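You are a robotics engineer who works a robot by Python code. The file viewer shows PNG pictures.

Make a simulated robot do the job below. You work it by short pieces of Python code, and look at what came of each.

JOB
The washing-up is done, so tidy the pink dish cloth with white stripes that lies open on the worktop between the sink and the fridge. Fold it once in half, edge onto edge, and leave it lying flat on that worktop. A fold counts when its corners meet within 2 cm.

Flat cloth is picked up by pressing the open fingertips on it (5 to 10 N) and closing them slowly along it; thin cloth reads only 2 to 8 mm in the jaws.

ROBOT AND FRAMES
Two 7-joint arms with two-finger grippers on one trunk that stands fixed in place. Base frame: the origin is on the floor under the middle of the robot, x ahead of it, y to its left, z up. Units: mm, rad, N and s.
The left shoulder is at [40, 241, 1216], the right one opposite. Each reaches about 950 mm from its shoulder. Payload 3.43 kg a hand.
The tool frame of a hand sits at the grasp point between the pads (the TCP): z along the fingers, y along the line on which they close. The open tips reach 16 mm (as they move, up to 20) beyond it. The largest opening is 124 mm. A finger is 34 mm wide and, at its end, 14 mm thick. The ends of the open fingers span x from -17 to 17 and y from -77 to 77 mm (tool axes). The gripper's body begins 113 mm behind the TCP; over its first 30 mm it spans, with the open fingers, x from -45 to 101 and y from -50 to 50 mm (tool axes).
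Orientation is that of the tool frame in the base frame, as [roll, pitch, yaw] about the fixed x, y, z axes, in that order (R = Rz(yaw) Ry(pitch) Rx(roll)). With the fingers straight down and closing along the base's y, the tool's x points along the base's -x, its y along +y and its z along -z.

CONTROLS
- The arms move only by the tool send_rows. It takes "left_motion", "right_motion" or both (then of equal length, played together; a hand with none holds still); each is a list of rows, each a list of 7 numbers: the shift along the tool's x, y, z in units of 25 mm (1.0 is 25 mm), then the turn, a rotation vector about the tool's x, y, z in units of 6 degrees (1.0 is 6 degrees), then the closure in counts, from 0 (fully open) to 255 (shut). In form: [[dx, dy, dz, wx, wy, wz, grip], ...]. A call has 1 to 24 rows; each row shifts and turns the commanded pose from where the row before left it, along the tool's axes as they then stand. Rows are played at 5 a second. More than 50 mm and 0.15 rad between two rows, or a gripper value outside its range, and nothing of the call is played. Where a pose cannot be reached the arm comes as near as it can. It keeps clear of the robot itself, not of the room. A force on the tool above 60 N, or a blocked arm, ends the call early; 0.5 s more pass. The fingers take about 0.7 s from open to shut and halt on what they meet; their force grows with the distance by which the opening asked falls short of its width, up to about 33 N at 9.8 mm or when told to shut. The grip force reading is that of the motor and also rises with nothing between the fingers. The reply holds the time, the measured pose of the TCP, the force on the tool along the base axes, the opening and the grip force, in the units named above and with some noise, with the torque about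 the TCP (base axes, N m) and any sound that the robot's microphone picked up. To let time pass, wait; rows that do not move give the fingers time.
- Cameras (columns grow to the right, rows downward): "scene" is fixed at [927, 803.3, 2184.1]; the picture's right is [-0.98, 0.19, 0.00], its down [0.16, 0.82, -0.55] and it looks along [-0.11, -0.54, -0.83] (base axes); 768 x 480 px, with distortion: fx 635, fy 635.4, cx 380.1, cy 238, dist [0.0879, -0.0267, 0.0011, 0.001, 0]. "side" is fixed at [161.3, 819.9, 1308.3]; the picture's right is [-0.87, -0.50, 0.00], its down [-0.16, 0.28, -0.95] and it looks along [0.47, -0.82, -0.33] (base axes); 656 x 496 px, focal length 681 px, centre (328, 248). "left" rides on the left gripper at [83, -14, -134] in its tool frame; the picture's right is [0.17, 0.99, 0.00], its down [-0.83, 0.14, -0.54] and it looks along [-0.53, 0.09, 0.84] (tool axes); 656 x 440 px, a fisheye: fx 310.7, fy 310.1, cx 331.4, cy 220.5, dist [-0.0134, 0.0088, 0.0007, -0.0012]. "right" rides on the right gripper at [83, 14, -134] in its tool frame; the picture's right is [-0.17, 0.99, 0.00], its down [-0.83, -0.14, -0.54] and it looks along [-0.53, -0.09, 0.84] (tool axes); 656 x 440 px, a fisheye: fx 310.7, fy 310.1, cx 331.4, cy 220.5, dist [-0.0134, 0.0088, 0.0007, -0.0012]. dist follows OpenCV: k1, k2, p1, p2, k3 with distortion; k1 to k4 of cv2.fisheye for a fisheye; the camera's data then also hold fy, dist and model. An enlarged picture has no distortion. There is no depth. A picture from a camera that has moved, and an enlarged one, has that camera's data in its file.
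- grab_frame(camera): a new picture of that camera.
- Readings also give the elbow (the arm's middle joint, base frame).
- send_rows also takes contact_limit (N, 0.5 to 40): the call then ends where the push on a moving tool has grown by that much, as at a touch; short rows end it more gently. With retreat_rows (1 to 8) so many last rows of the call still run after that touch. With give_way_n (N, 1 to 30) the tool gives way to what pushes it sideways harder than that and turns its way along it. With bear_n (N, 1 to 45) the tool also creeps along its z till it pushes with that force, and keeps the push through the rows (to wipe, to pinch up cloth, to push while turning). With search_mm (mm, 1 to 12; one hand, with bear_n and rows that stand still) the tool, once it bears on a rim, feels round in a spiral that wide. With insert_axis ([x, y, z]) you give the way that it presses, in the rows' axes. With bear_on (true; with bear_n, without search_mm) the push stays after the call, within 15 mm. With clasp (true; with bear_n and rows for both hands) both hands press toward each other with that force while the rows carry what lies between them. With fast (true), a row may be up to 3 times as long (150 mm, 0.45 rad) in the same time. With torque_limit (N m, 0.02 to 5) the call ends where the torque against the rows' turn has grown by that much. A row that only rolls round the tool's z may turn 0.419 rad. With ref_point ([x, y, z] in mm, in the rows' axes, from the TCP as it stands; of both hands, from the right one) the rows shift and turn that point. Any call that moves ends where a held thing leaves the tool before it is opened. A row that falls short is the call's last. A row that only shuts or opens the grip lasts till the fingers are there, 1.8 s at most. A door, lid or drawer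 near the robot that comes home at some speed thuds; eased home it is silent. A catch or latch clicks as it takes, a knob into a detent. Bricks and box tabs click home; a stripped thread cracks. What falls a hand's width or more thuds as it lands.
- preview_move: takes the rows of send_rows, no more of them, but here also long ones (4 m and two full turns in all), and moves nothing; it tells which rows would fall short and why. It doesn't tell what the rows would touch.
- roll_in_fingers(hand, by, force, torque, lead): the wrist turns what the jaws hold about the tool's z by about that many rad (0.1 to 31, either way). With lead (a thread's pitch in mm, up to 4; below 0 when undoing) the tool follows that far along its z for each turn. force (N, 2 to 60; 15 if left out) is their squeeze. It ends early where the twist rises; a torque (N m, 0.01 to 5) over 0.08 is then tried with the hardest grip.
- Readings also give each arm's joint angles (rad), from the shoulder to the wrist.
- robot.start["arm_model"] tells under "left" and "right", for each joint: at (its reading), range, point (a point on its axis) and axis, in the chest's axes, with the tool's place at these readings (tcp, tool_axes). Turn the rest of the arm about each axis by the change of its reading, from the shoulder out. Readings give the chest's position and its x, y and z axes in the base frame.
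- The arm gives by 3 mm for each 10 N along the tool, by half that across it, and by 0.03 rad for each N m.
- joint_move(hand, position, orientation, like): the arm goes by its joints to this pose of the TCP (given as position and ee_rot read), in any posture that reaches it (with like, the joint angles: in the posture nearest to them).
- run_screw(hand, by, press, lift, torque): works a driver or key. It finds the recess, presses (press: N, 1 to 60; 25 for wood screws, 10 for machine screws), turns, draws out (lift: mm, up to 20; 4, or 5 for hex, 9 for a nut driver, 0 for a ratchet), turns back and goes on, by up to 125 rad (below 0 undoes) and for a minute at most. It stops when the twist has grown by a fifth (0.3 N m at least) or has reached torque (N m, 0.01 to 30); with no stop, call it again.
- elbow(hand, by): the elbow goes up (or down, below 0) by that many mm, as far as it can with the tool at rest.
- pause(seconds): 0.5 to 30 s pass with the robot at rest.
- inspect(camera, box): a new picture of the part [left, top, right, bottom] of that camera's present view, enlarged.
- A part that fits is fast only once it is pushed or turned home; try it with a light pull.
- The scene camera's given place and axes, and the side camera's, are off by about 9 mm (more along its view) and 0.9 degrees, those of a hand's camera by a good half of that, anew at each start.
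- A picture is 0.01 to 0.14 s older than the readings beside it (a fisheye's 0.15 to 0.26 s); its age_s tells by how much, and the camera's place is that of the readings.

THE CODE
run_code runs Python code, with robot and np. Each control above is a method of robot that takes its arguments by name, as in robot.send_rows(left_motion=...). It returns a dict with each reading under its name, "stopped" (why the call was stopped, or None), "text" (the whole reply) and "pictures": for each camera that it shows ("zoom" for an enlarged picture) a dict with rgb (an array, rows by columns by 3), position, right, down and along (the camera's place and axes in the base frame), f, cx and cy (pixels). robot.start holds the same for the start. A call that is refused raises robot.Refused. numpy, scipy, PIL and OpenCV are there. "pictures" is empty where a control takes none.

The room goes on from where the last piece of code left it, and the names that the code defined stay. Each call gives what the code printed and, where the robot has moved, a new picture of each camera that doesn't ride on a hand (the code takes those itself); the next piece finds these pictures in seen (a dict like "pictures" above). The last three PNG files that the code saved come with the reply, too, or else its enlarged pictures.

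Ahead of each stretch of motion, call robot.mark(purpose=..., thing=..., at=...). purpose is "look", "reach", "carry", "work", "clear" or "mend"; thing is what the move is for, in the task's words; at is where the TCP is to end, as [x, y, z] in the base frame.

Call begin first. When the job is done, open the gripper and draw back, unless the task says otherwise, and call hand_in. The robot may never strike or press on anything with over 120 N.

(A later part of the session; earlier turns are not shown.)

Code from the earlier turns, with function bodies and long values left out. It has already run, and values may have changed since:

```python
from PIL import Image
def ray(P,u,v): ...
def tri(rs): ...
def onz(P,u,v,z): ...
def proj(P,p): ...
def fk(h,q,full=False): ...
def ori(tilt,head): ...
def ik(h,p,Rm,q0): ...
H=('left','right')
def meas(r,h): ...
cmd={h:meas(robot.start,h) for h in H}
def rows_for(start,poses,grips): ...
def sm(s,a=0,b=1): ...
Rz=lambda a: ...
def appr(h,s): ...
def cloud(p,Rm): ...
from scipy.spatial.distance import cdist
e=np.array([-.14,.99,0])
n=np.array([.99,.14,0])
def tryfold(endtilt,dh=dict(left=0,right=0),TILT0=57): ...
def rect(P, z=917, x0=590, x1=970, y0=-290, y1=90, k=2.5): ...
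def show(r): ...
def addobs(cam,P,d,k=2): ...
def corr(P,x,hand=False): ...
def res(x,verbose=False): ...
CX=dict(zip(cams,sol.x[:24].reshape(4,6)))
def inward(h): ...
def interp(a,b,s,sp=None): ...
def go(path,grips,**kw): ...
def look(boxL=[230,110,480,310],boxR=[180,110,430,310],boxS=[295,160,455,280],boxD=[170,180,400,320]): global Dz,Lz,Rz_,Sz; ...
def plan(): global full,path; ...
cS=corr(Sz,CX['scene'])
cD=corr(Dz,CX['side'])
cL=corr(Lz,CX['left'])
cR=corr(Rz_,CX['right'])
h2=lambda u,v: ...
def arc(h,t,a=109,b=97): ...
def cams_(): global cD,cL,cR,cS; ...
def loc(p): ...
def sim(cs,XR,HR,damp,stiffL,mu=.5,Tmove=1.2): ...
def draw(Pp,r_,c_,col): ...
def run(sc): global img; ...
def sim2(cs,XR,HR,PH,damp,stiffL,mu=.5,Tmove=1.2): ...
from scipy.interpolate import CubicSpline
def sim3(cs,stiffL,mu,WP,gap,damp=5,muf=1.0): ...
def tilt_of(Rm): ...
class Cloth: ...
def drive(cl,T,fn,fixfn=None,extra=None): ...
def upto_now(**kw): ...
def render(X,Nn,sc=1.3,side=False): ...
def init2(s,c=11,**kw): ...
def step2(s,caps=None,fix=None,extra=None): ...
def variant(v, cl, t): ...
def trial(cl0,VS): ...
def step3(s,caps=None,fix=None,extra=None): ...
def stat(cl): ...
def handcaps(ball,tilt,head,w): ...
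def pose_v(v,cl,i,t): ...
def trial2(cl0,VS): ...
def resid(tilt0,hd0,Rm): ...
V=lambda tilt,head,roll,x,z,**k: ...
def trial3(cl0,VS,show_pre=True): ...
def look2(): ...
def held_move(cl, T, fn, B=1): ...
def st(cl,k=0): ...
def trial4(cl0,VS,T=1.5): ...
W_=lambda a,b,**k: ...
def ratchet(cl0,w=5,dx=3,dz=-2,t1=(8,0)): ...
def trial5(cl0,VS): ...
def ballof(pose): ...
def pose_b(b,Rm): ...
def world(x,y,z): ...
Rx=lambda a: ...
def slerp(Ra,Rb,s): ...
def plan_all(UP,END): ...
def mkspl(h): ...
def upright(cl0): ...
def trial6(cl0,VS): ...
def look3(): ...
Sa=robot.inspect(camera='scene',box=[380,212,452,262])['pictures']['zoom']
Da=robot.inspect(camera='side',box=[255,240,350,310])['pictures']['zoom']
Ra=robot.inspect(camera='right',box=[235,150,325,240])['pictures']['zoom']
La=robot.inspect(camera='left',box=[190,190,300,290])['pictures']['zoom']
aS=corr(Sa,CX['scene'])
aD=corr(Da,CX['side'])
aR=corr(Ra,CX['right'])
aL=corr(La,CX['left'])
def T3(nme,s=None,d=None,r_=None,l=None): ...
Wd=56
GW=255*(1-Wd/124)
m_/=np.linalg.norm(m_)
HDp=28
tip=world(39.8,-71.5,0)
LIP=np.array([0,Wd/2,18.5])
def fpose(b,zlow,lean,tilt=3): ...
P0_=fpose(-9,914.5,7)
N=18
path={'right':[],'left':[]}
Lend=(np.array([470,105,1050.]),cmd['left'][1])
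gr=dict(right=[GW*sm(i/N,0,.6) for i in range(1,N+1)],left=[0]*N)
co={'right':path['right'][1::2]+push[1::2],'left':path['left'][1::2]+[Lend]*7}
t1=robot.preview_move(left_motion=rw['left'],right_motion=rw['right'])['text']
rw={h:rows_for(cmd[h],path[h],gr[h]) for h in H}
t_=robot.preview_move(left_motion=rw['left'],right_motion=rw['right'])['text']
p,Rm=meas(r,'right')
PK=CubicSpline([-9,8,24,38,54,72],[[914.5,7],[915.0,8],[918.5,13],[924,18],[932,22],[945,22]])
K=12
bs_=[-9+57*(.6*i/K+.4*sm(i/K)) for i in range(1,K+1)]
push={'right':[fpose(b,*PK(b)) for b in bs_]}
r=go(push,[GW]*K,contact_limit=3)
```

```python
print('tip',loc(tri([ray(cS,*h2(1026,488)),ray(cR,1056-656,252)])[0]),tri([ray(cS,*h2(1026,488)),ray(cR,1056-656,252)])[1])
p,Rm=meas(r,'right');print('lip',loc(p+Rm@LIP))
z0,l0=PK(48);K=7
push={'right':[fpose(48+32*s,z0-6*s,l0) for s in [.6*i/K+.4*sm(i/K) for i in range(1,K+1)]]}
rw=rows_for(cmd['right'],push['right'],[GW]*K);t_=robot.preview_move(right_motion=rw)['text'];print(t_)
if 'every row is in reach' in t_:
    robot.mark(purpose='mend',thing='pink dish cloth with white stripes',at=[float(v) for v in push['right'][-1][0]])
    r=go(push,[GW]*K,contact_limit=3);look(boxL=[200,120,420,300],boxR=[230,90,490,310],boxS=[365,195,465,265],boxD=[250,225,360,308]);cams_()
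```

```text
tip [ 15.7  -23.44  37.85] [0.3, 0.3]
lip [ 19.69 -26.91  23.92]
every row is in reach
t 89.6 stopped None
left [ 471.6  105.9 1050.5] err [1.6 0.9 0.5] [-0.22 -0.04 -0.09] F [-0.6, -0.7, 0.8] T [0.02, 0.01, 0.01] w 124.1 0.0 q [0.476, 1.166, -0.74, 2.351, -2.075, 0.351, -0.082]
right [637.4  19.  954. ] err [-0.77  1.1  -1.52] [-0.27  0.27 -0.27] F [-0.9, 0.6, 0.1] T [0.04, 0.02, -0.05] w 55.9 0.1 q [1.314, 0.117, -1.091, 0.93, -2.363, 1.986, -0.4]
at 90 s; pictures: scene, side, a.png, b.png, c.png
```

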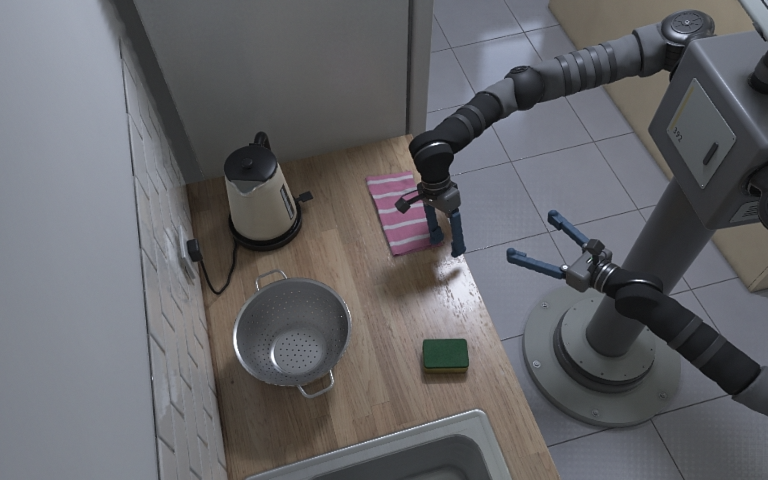

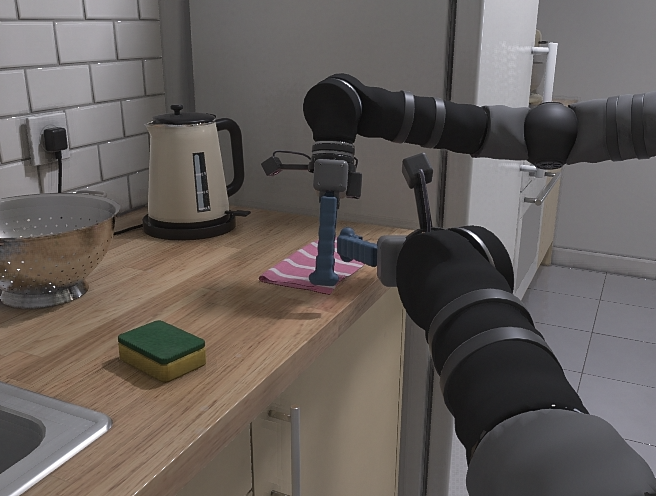

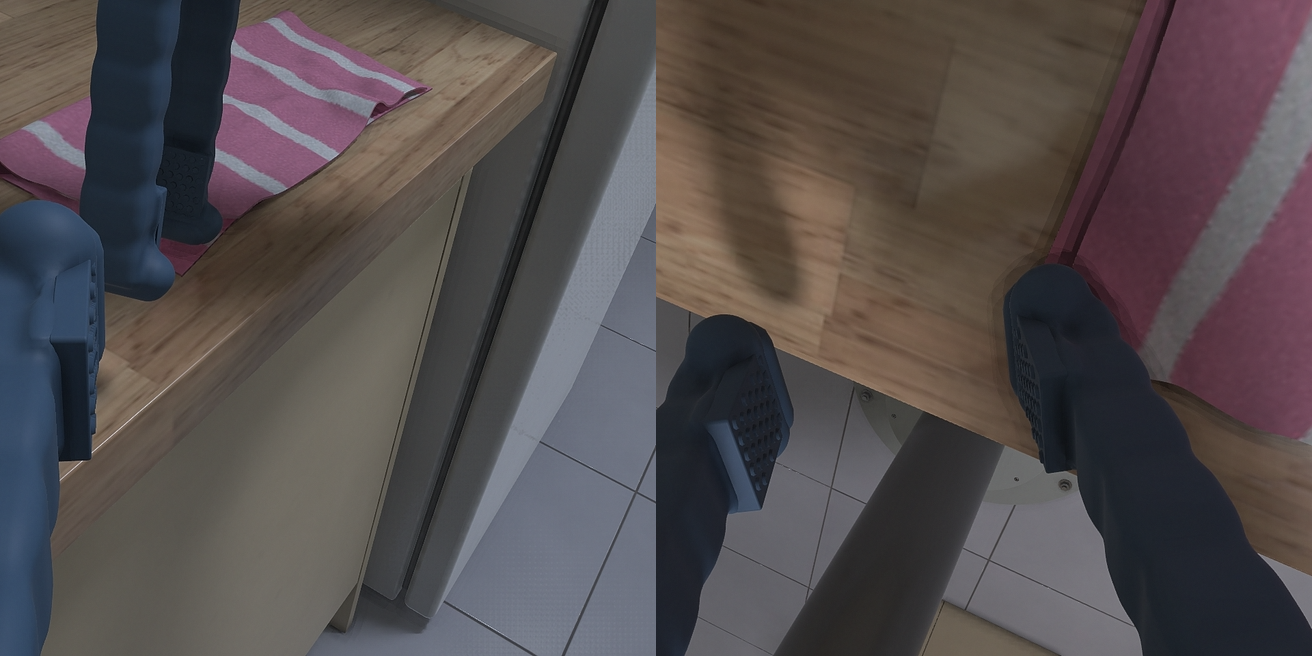

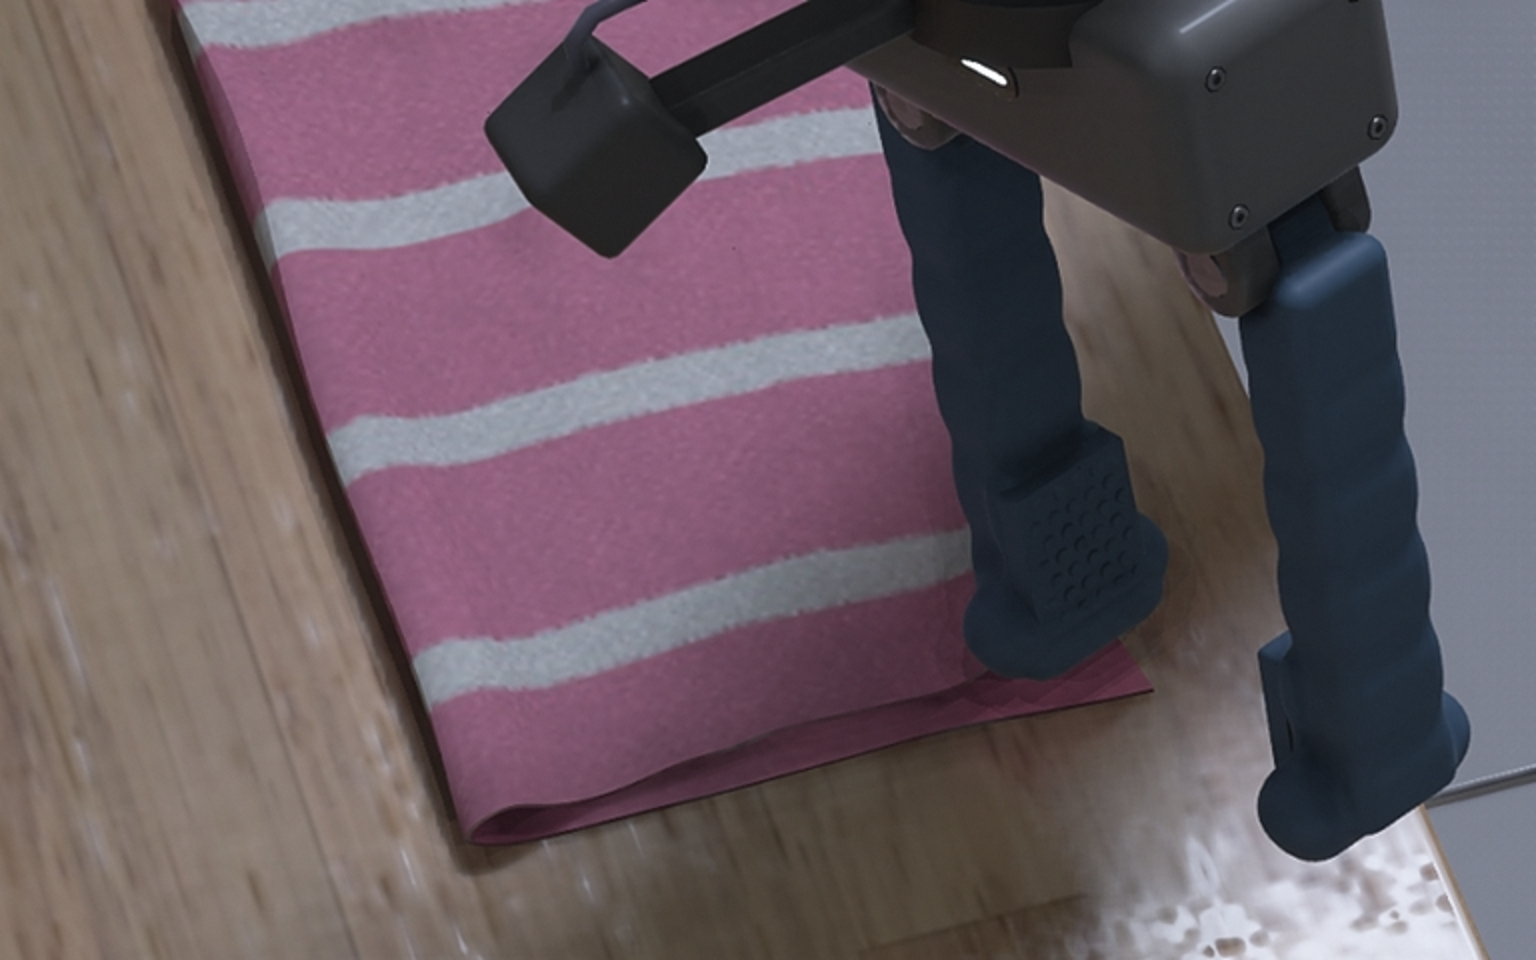

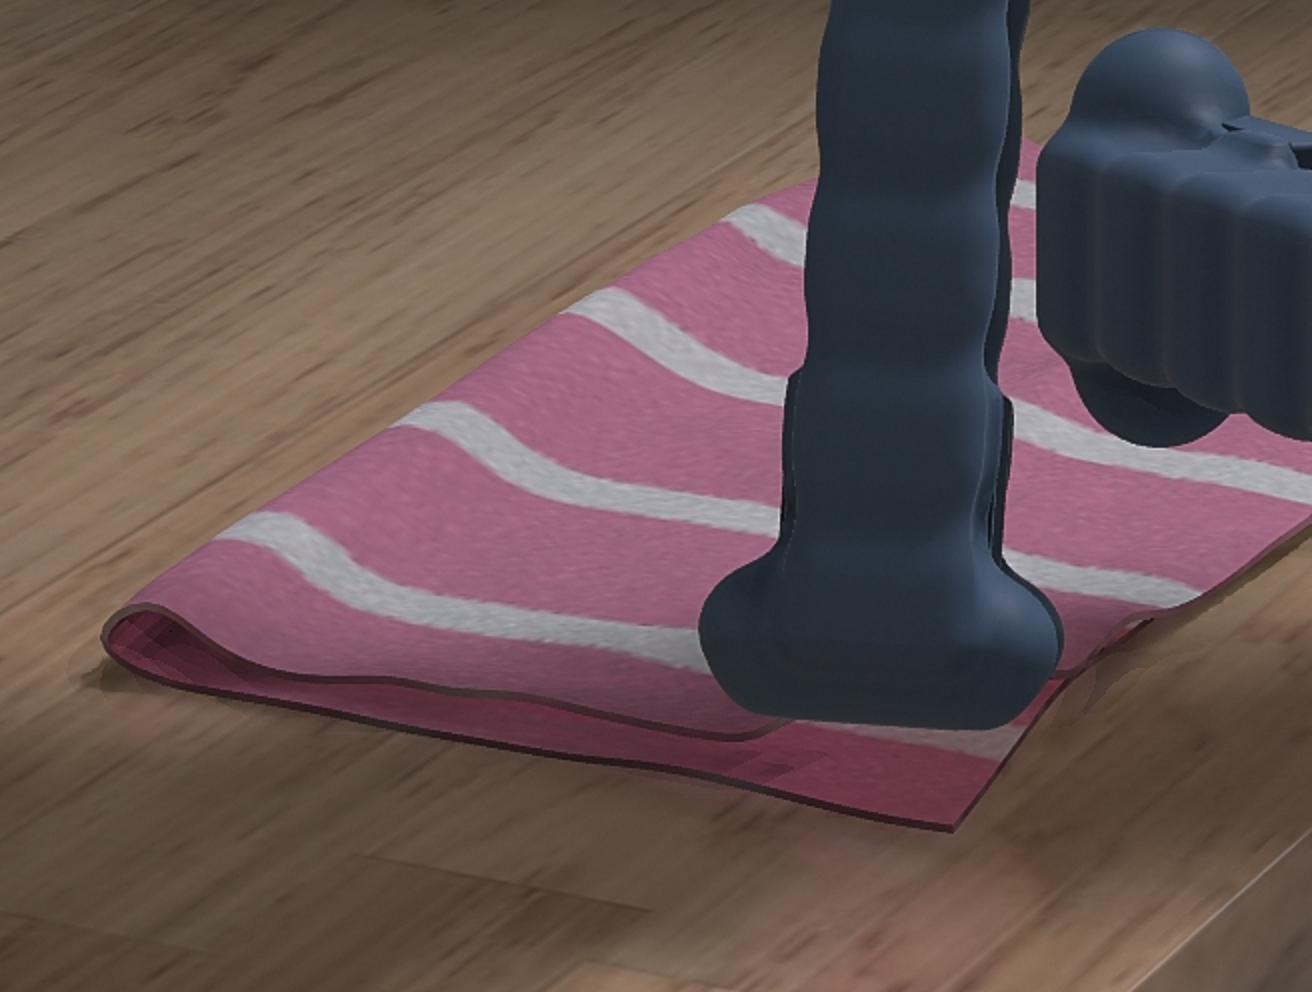

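```python
La=robot.inspect(camera='left',box=[235,170,300,235])['pictures']['zoom']
Ra=robot.inspect(camera='right',box=[365,165,455,255])['pictures']['zoom']
Image.fromarray(np.hstack([La['rgb'],Ra['rgb']])).save('a.png')
g=(np.clip((La['rgb']/255.)**.6,0,1)*255).astype(np.uint8);Image.fromarray(g).resize((1312,1312),Image.BICUBIC).save('b.png')
p,Rm=meas(r,'right');print('lip',loc(p+Rm@LIP),[loc(p+Rm@[sx*10.5,Wd/2+10.7,10.7]) for sx in(-1,1)])
```

```text
lip [ 6.97  2.88 16.82] [array([  1.24, -12.72,  19.84]), array([20.99, -5.66, 20.81])]
at 90 s; pictures: a.png, b.png
```

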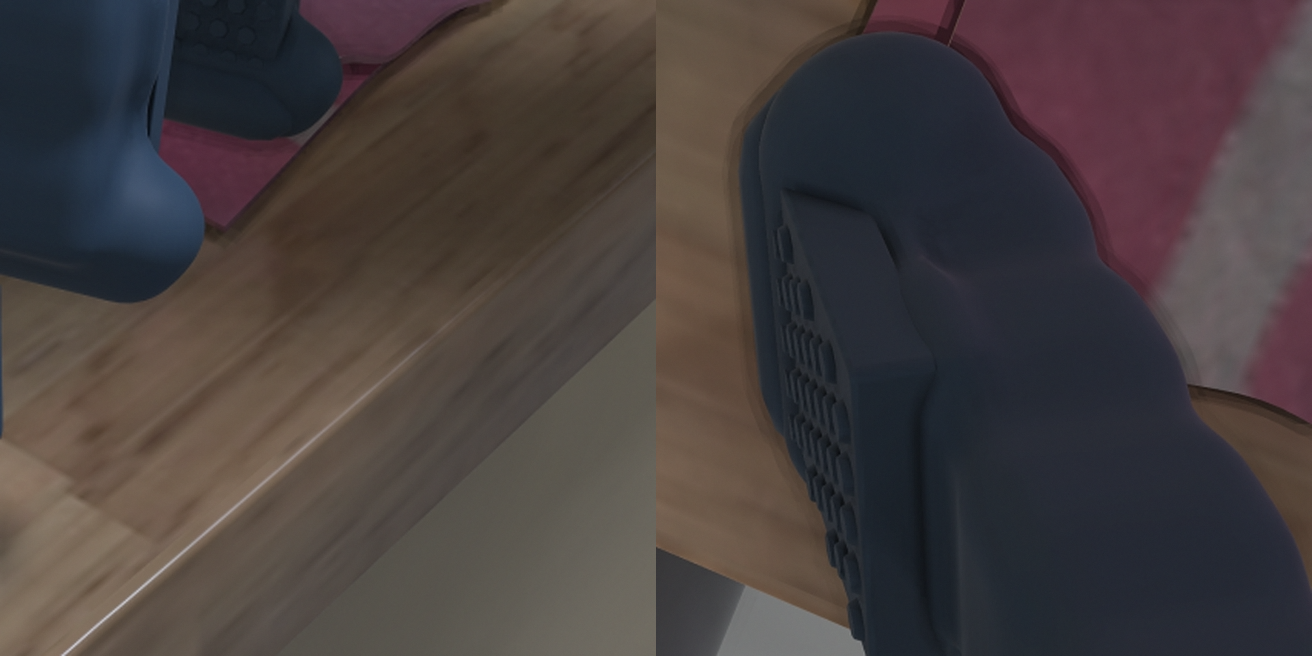

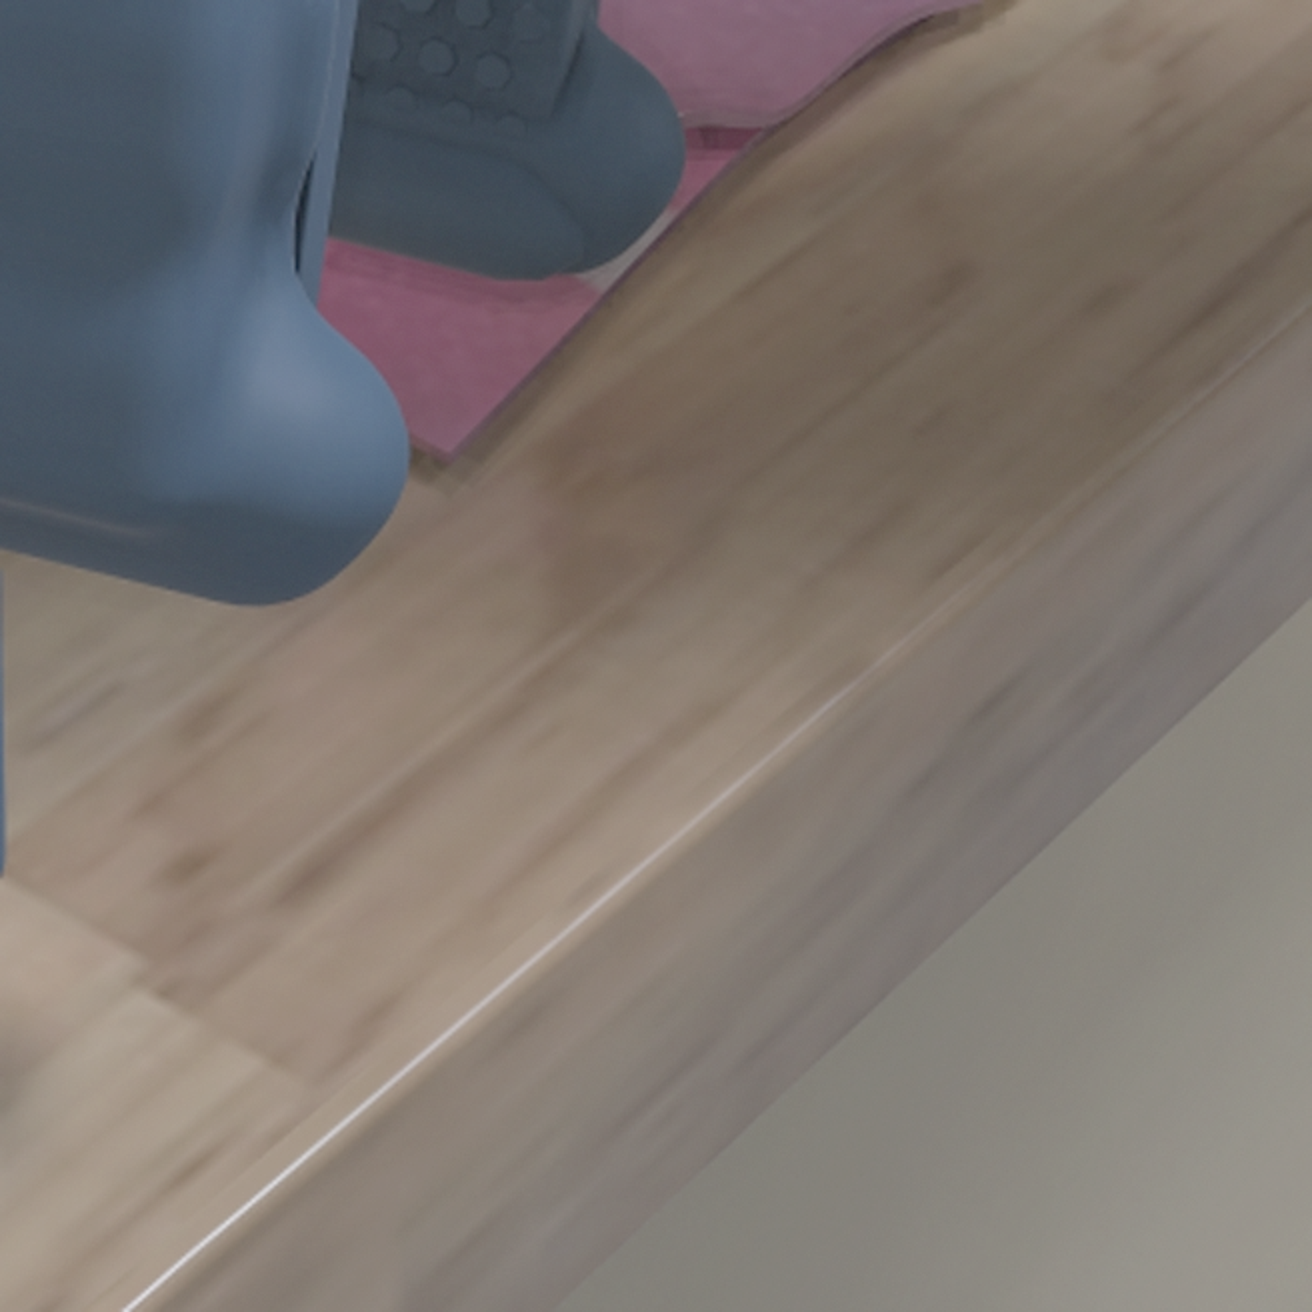

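```python
K=6;p_,R_=cmd['right']
push={'right':[(p_+m_*26*sm(i/K,0,.9)+[0,0,30*sm(i/K,.2,1)],R_) for i in range(1,K+1)]}
rw=rows_for(cmd['right'],push['right'],[GW]*K);t_=robot.preview_move(right_motion=rw)['text'];print(t_,int(cdist(cloud(*Lend),cloud(*push['right'][-1])).min()))
if 'every row is in reach' in t_:
    robot.mark(purpose='clear',thing='pink dish cloth with white stripes',at=[float(v) for v in push['right'][-1][0]])
    r=go(push,[GW]*K);look(boxL=[200,120,420,300],boxR=[290,90,530,290],boxS=[365,195,465,265],boxD=[250,225,360,308]);cams_()
```

```text
every row is in reach 67
t 91.4 stopped None
left [ 471.6  105.9 1050.5] err [1.6 0.9 0.5] [-0.22 -0.04 -0.09] F [0.0, 0.9, 0.1] T [0.0, 0.01, 0.02] w 124.1 0.0 q [0.476, 1.166, -0.74, 2.351, -2.075, 0.351, -0.082]
right [626.3  39.6 985.7] err [ 1.76 -0.44  0.18] [-0.27  0.27 -0.27] F [0.9, 0.6, 0.2] T [0.02, -0.01, 0.0] w 55.9 0.0 q [1.351, 0.099, -1.096, 0.983, -2.356, 2.023, -0.339]
at 91 s; pictures: scene, side, a.png, b.png, c.png
```

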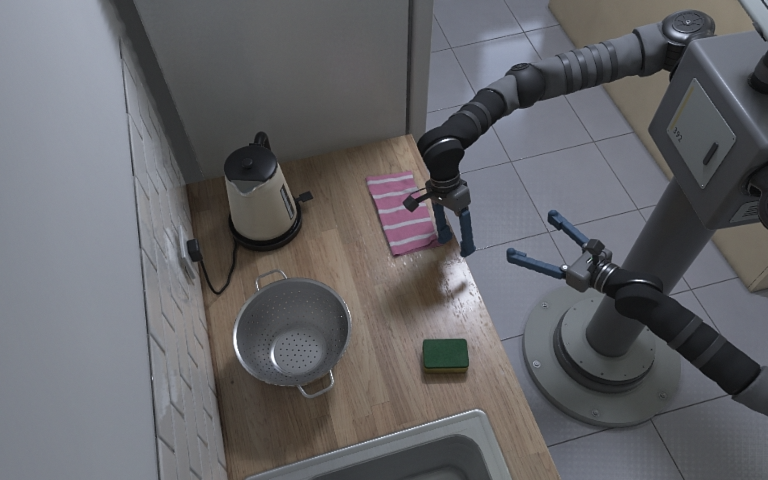

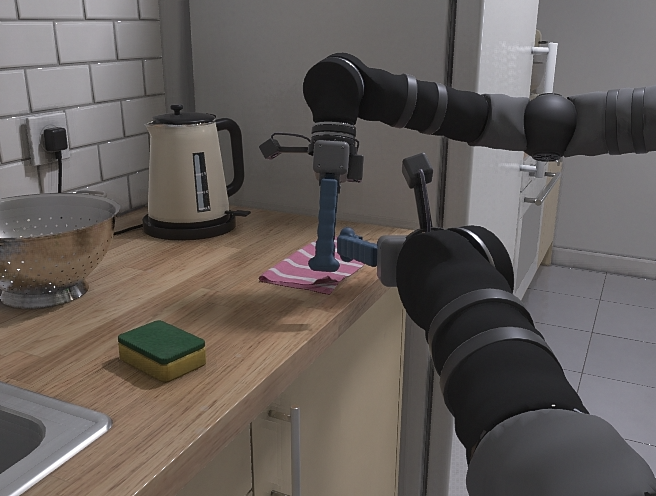

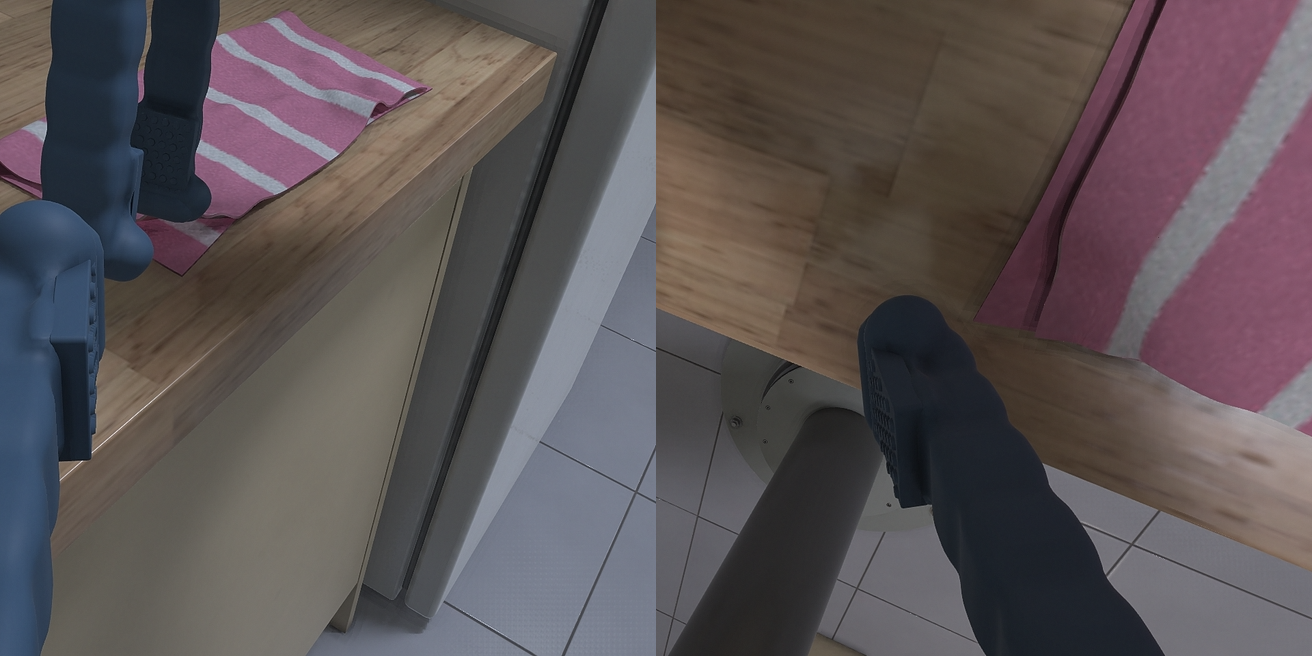

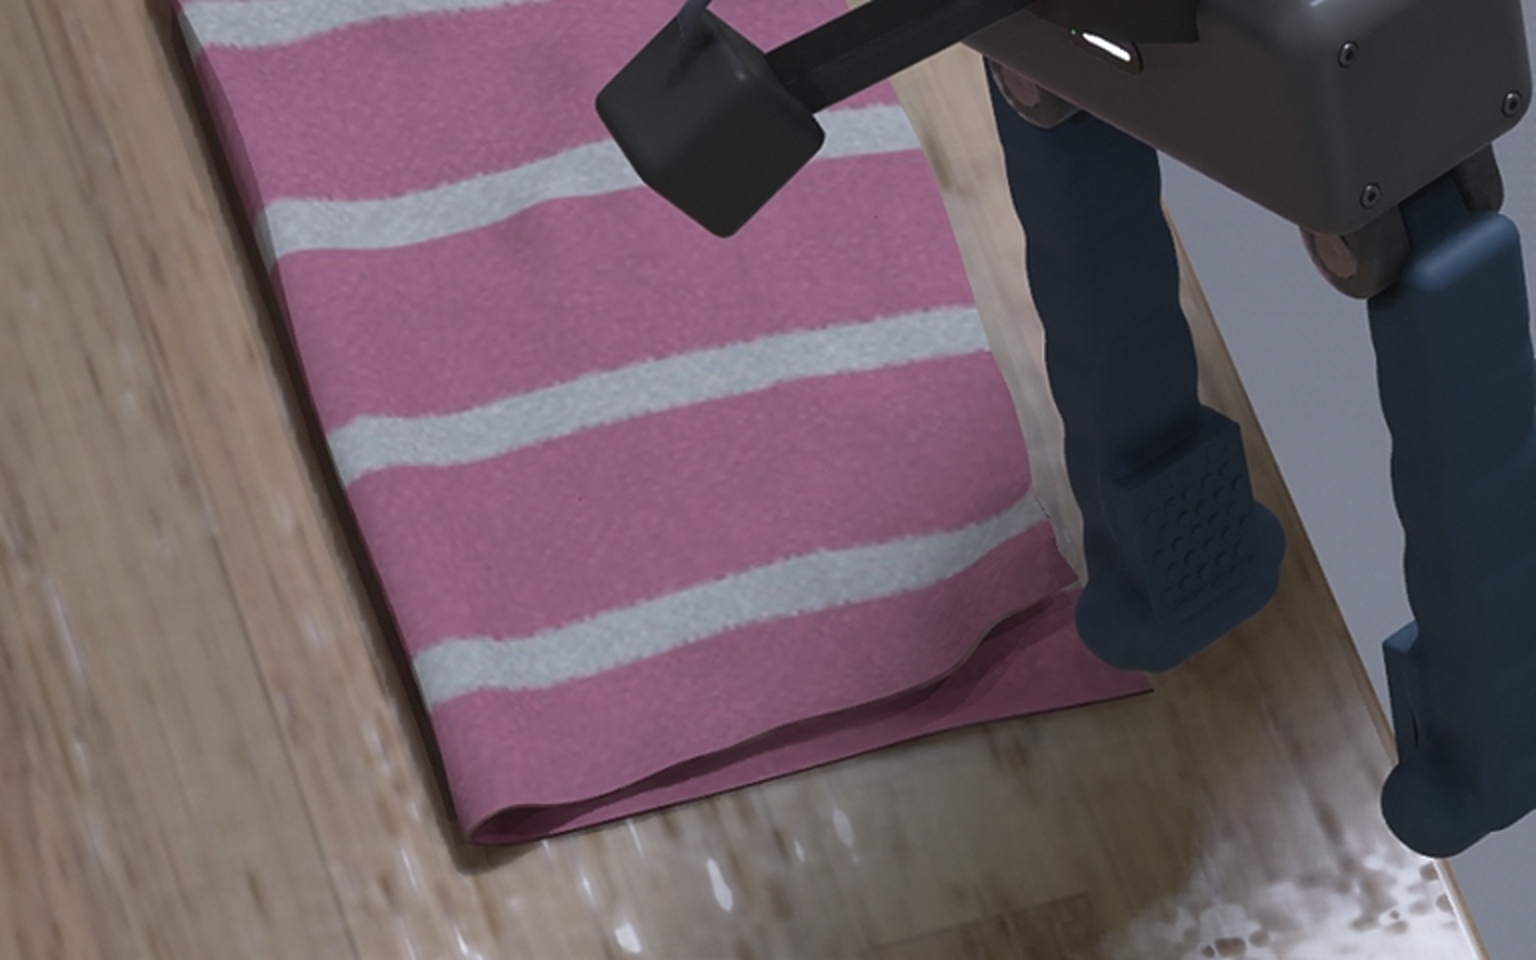

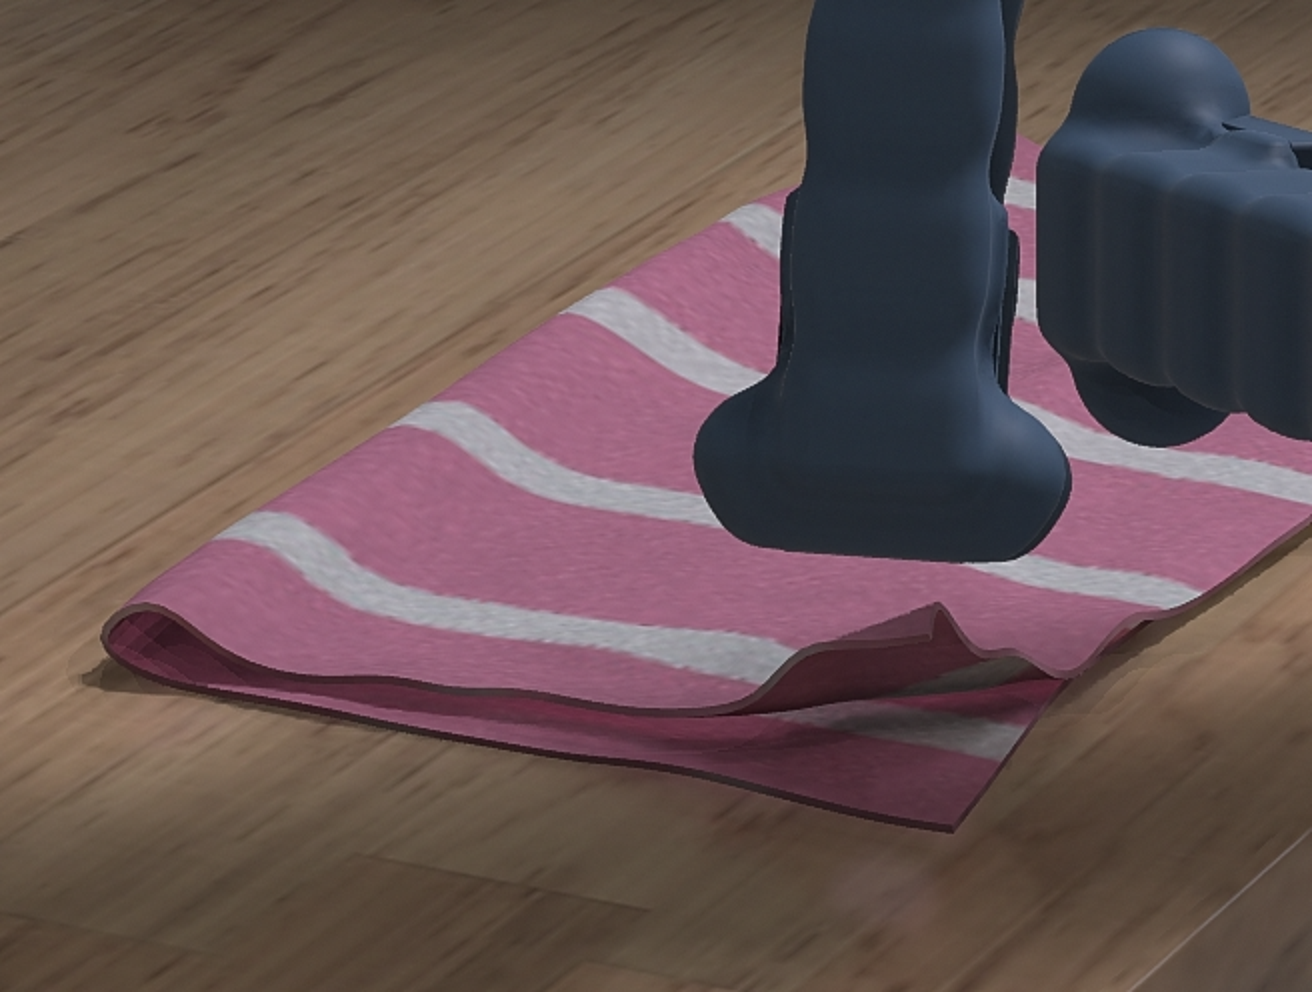

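```python
def T4(nme,s=None,d=None,r_=None,l=None):
    rs=([ray(cS,*h2(*s))] if s else [])+([ray(cD,*h2(*d))] if d else [])+([ray(cR,r_[0]-656,r_[1])] if r_ else [])+([ray(cL,*l)] if l else [])
    p,er=tri(rs);print(nme,loc(p),er);return p
Ct=T4('C',(1153,690),(953,829),(976,319));Dt=T4('D',(1078,581),(931,637),(1037,335));print('gap',np.linalg.norm(Ct-Dt),Dt-Ct)
T4('side kink',(995,627),(800,650));T4('side low',(930,682),(720,712));T4('stripe end',(1032,492),(1030,660),(1142,358))
La=robot.inspect(camera='left',box=[290,120,360,190])['pictures']['zoom'];Sa=robot.inspect(camera='scene',box=[360,165,440,215])['pictures']['zoom']
Ra=robot.grab_frame(camera='right')['pictures']['right']
Image.fromarray(La['rgb']).save('a.png');Image.fromarray(Sa['rgb']).resize((1536,960),Image.BICUBIC).save('b.png');Image.fromarray(Ra['rgb']).save('c.png')
```

```text
C [-1.67  1.82  1.99] [1.4, 1.1, 2.3]
D [  7.68 -12.8   21.05] [1.7, 0.8, 2.5]
gap 25.77553584711904 [ 11.3  -13.17  19.06]
side kink [ 25.53 -10.75  16.76] [0.1, 0.1]
side low [ 37.04 -10.54   6.21] [0.3, 0.3]
stripe end [  4.89 -41.05   8.27] [1.2, 1.2, 2.3]
at 91 s; pictures: a.png, b.png, c.png
```

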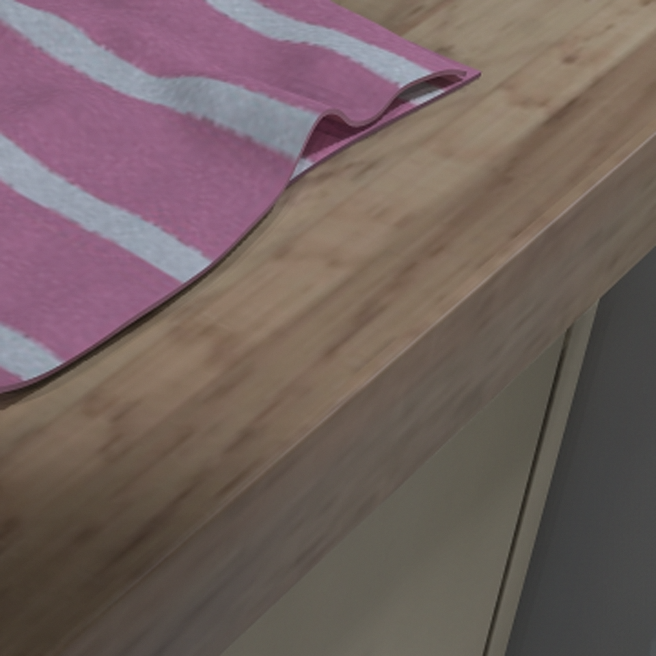

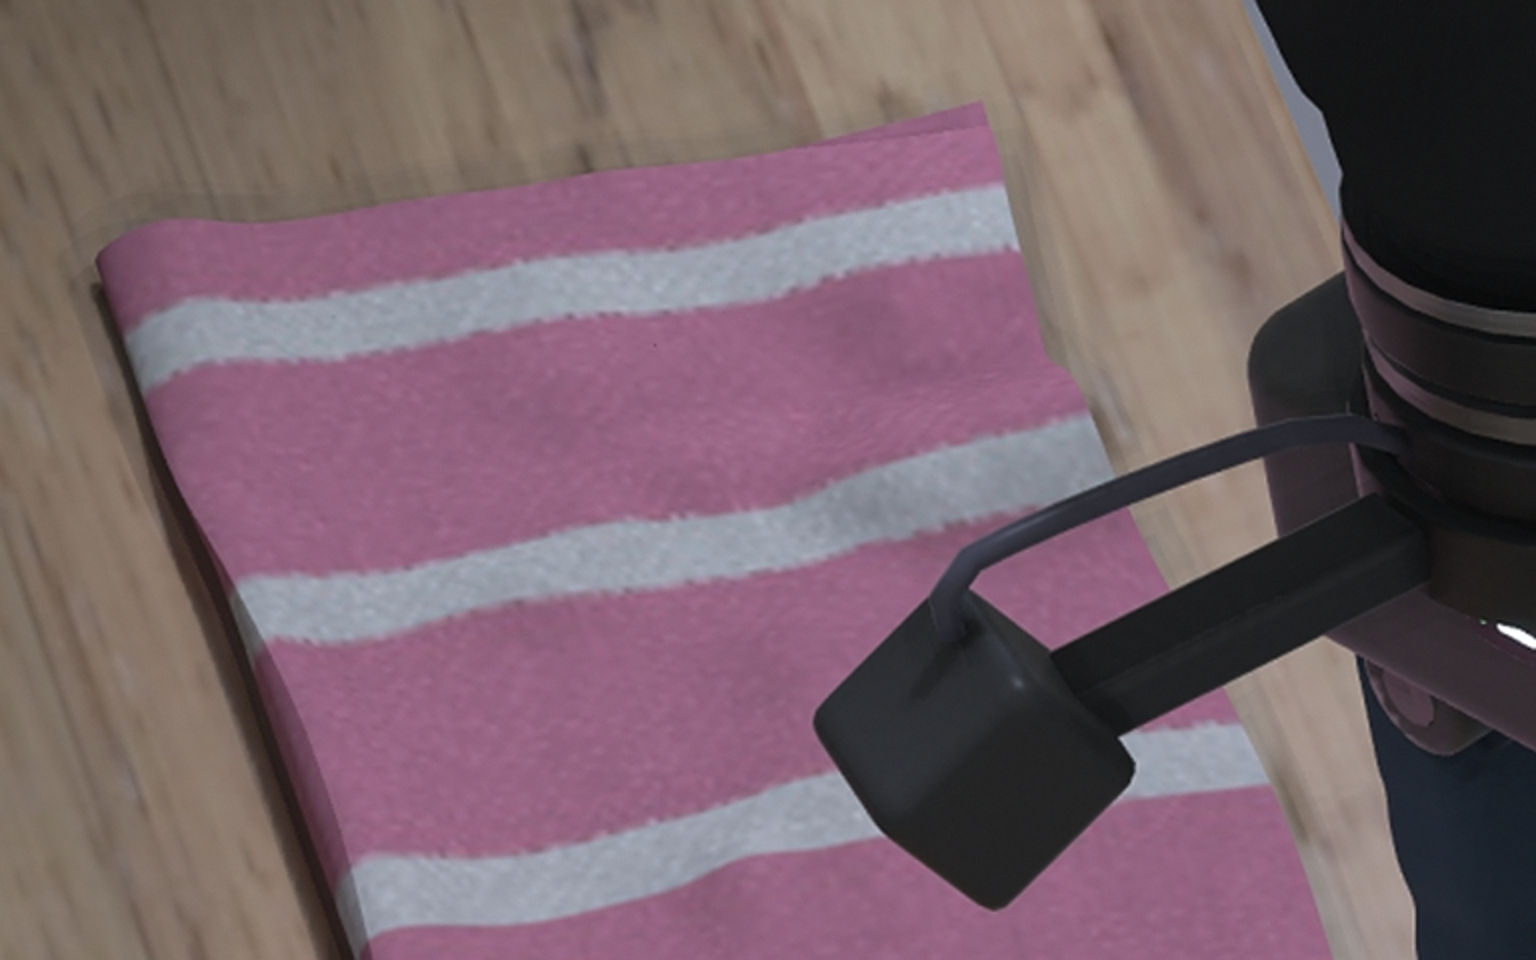

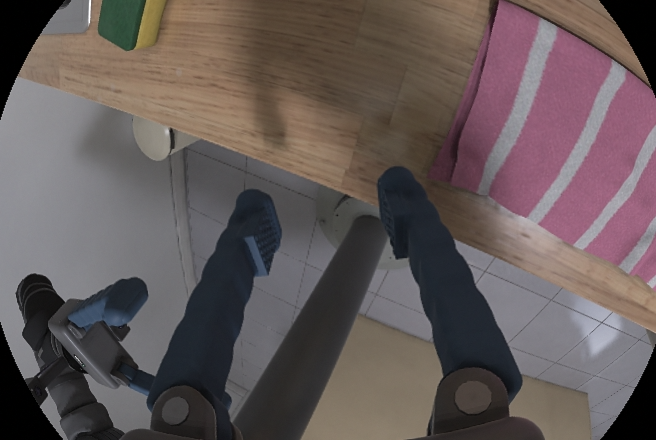

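```python
Wp=14;GP=255*(1-Wp/124);nb=n*-.72+e*.69;nb/=np.linalg.norm(nb)
Rp_=ori(1,52);cen=world(22.5,-26.2,0)
def ppose(b,zlow): return cen+nb*b+[0,0,zlow+19.8-910]-Rp_[:,2]*[18,18,0],Rp_
a0=ppose(-6,938);a1=ppose(1,915.5);N=12;path={'right':[]}
sp=CubicSpline([0,.6,1],np.array([cmd['right'][0],a0[0],a1[0]]),bc_type=((1,np.zeros(3)),(1,(a1[0]-a0[0])*1.0)))
for i in range(1,N+1):
    s=i/N;path['right'].append((sp(s),slerp(cmd['right'][1],Rp_,sm(s,0,.65))))
print([loc(p).round().tolist() for p,_ in path['right']])
gr=[GW+(GP-GW)*min(1,i/5) for i in range(1,N+1)]
rw=rows_for(cmd['right'],path['right'],gr);print((np.linalg.norm(np.array(rw)[:,3:6],axis=1)*np.radians(6)).max(),[int(cdist(cloud(*Lend),cloud(*b)).min()) for b in path['right']])
t_=robot.preview_move(right_motion=rw)['text'];print(t_)
if 'every row is in reach' in t_:
    robot.mark(purpose='mend',thing='pink dish cloth with white stripes',at=[float(v) for v in a1[0]])
    r=go(path,gr)
    r=go({'right':[cmd['right']]*6},[GP]*6,bear_n=6)
    look(boxL=[200,120,420,300],boxR=[200,130,460,350],boxS=[365,195,465,265],boxD=[250,225,360,308]);cams_()
```

```text
[[-9.0, 40.0, 75.0], [-5.0, 32.0, 73.0], [2.0, 20.0, 69.0], [9.0, 6.0, 65.0], [16.0, -8.0, 60.0], [22.0, -21.0, 55.0], [26.0, -29.0, 49.0], [28.0, -33.0, 43.0], [27.0, -33.0, 37.0], [25.0, -30.0, 32.0], [23.0, -27.0, 28.0], [22.0, -26.0, 25.0]]
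0.10300761480588783 [70, 76, 86, 99, 114, 126, 133, 136, 136, 133, 130, 129]
every row is in reach
t 94.2 stopped None
left [ 471.6  105.9 1050.5] err [1.6 0.9 0.5] [-0.22 -0.04 -0.09] F [-1.1, 0.0, 0.3] T [0.0, 0.01, -0.01] w 124.1 0.0 q [0.476, 1.166, -0.74, 2.351, -2.075, 0.351, -0.082]
right [665.6 -23.  934.9] err [-0.49  1.09 -0.4 ] [ 0.2   0.11 -0.2 ] F [0.6, -0.7, -0.3] T [-0.01, 0.0, -0.01] w 13.8 0.0 q [1.431, 0.08, -1.379, 0.876, -2.424, 1.953, -0.764]
t 95.6 stopped None
left [ 471.3  105.8 1050.6] err [1.3 0.8 0.6] [-0.2  -0.07  0.08] F [-0.1, 0.4, 0.2] T [0.05, -0.01, -0.01] w 124.1 0.1 q [0.476, 1.166, -0.74, 2.351, -2.075, 0.351, -0.082]
right [665.  -22.9 929.9] err [-1.09  1.19 -5.4 ] [ 0.35  0.21 -0.25] F [-1.0, -0.8, 6.6] T [0.0, 0.07, 0.0] w 13.8 0.1 q [1.424, 0.077, -1.379, 0.867, -2.423, 1.943, -0.764]
at 96 s; pictures: scene, side, a.png, b.png, c.png
```

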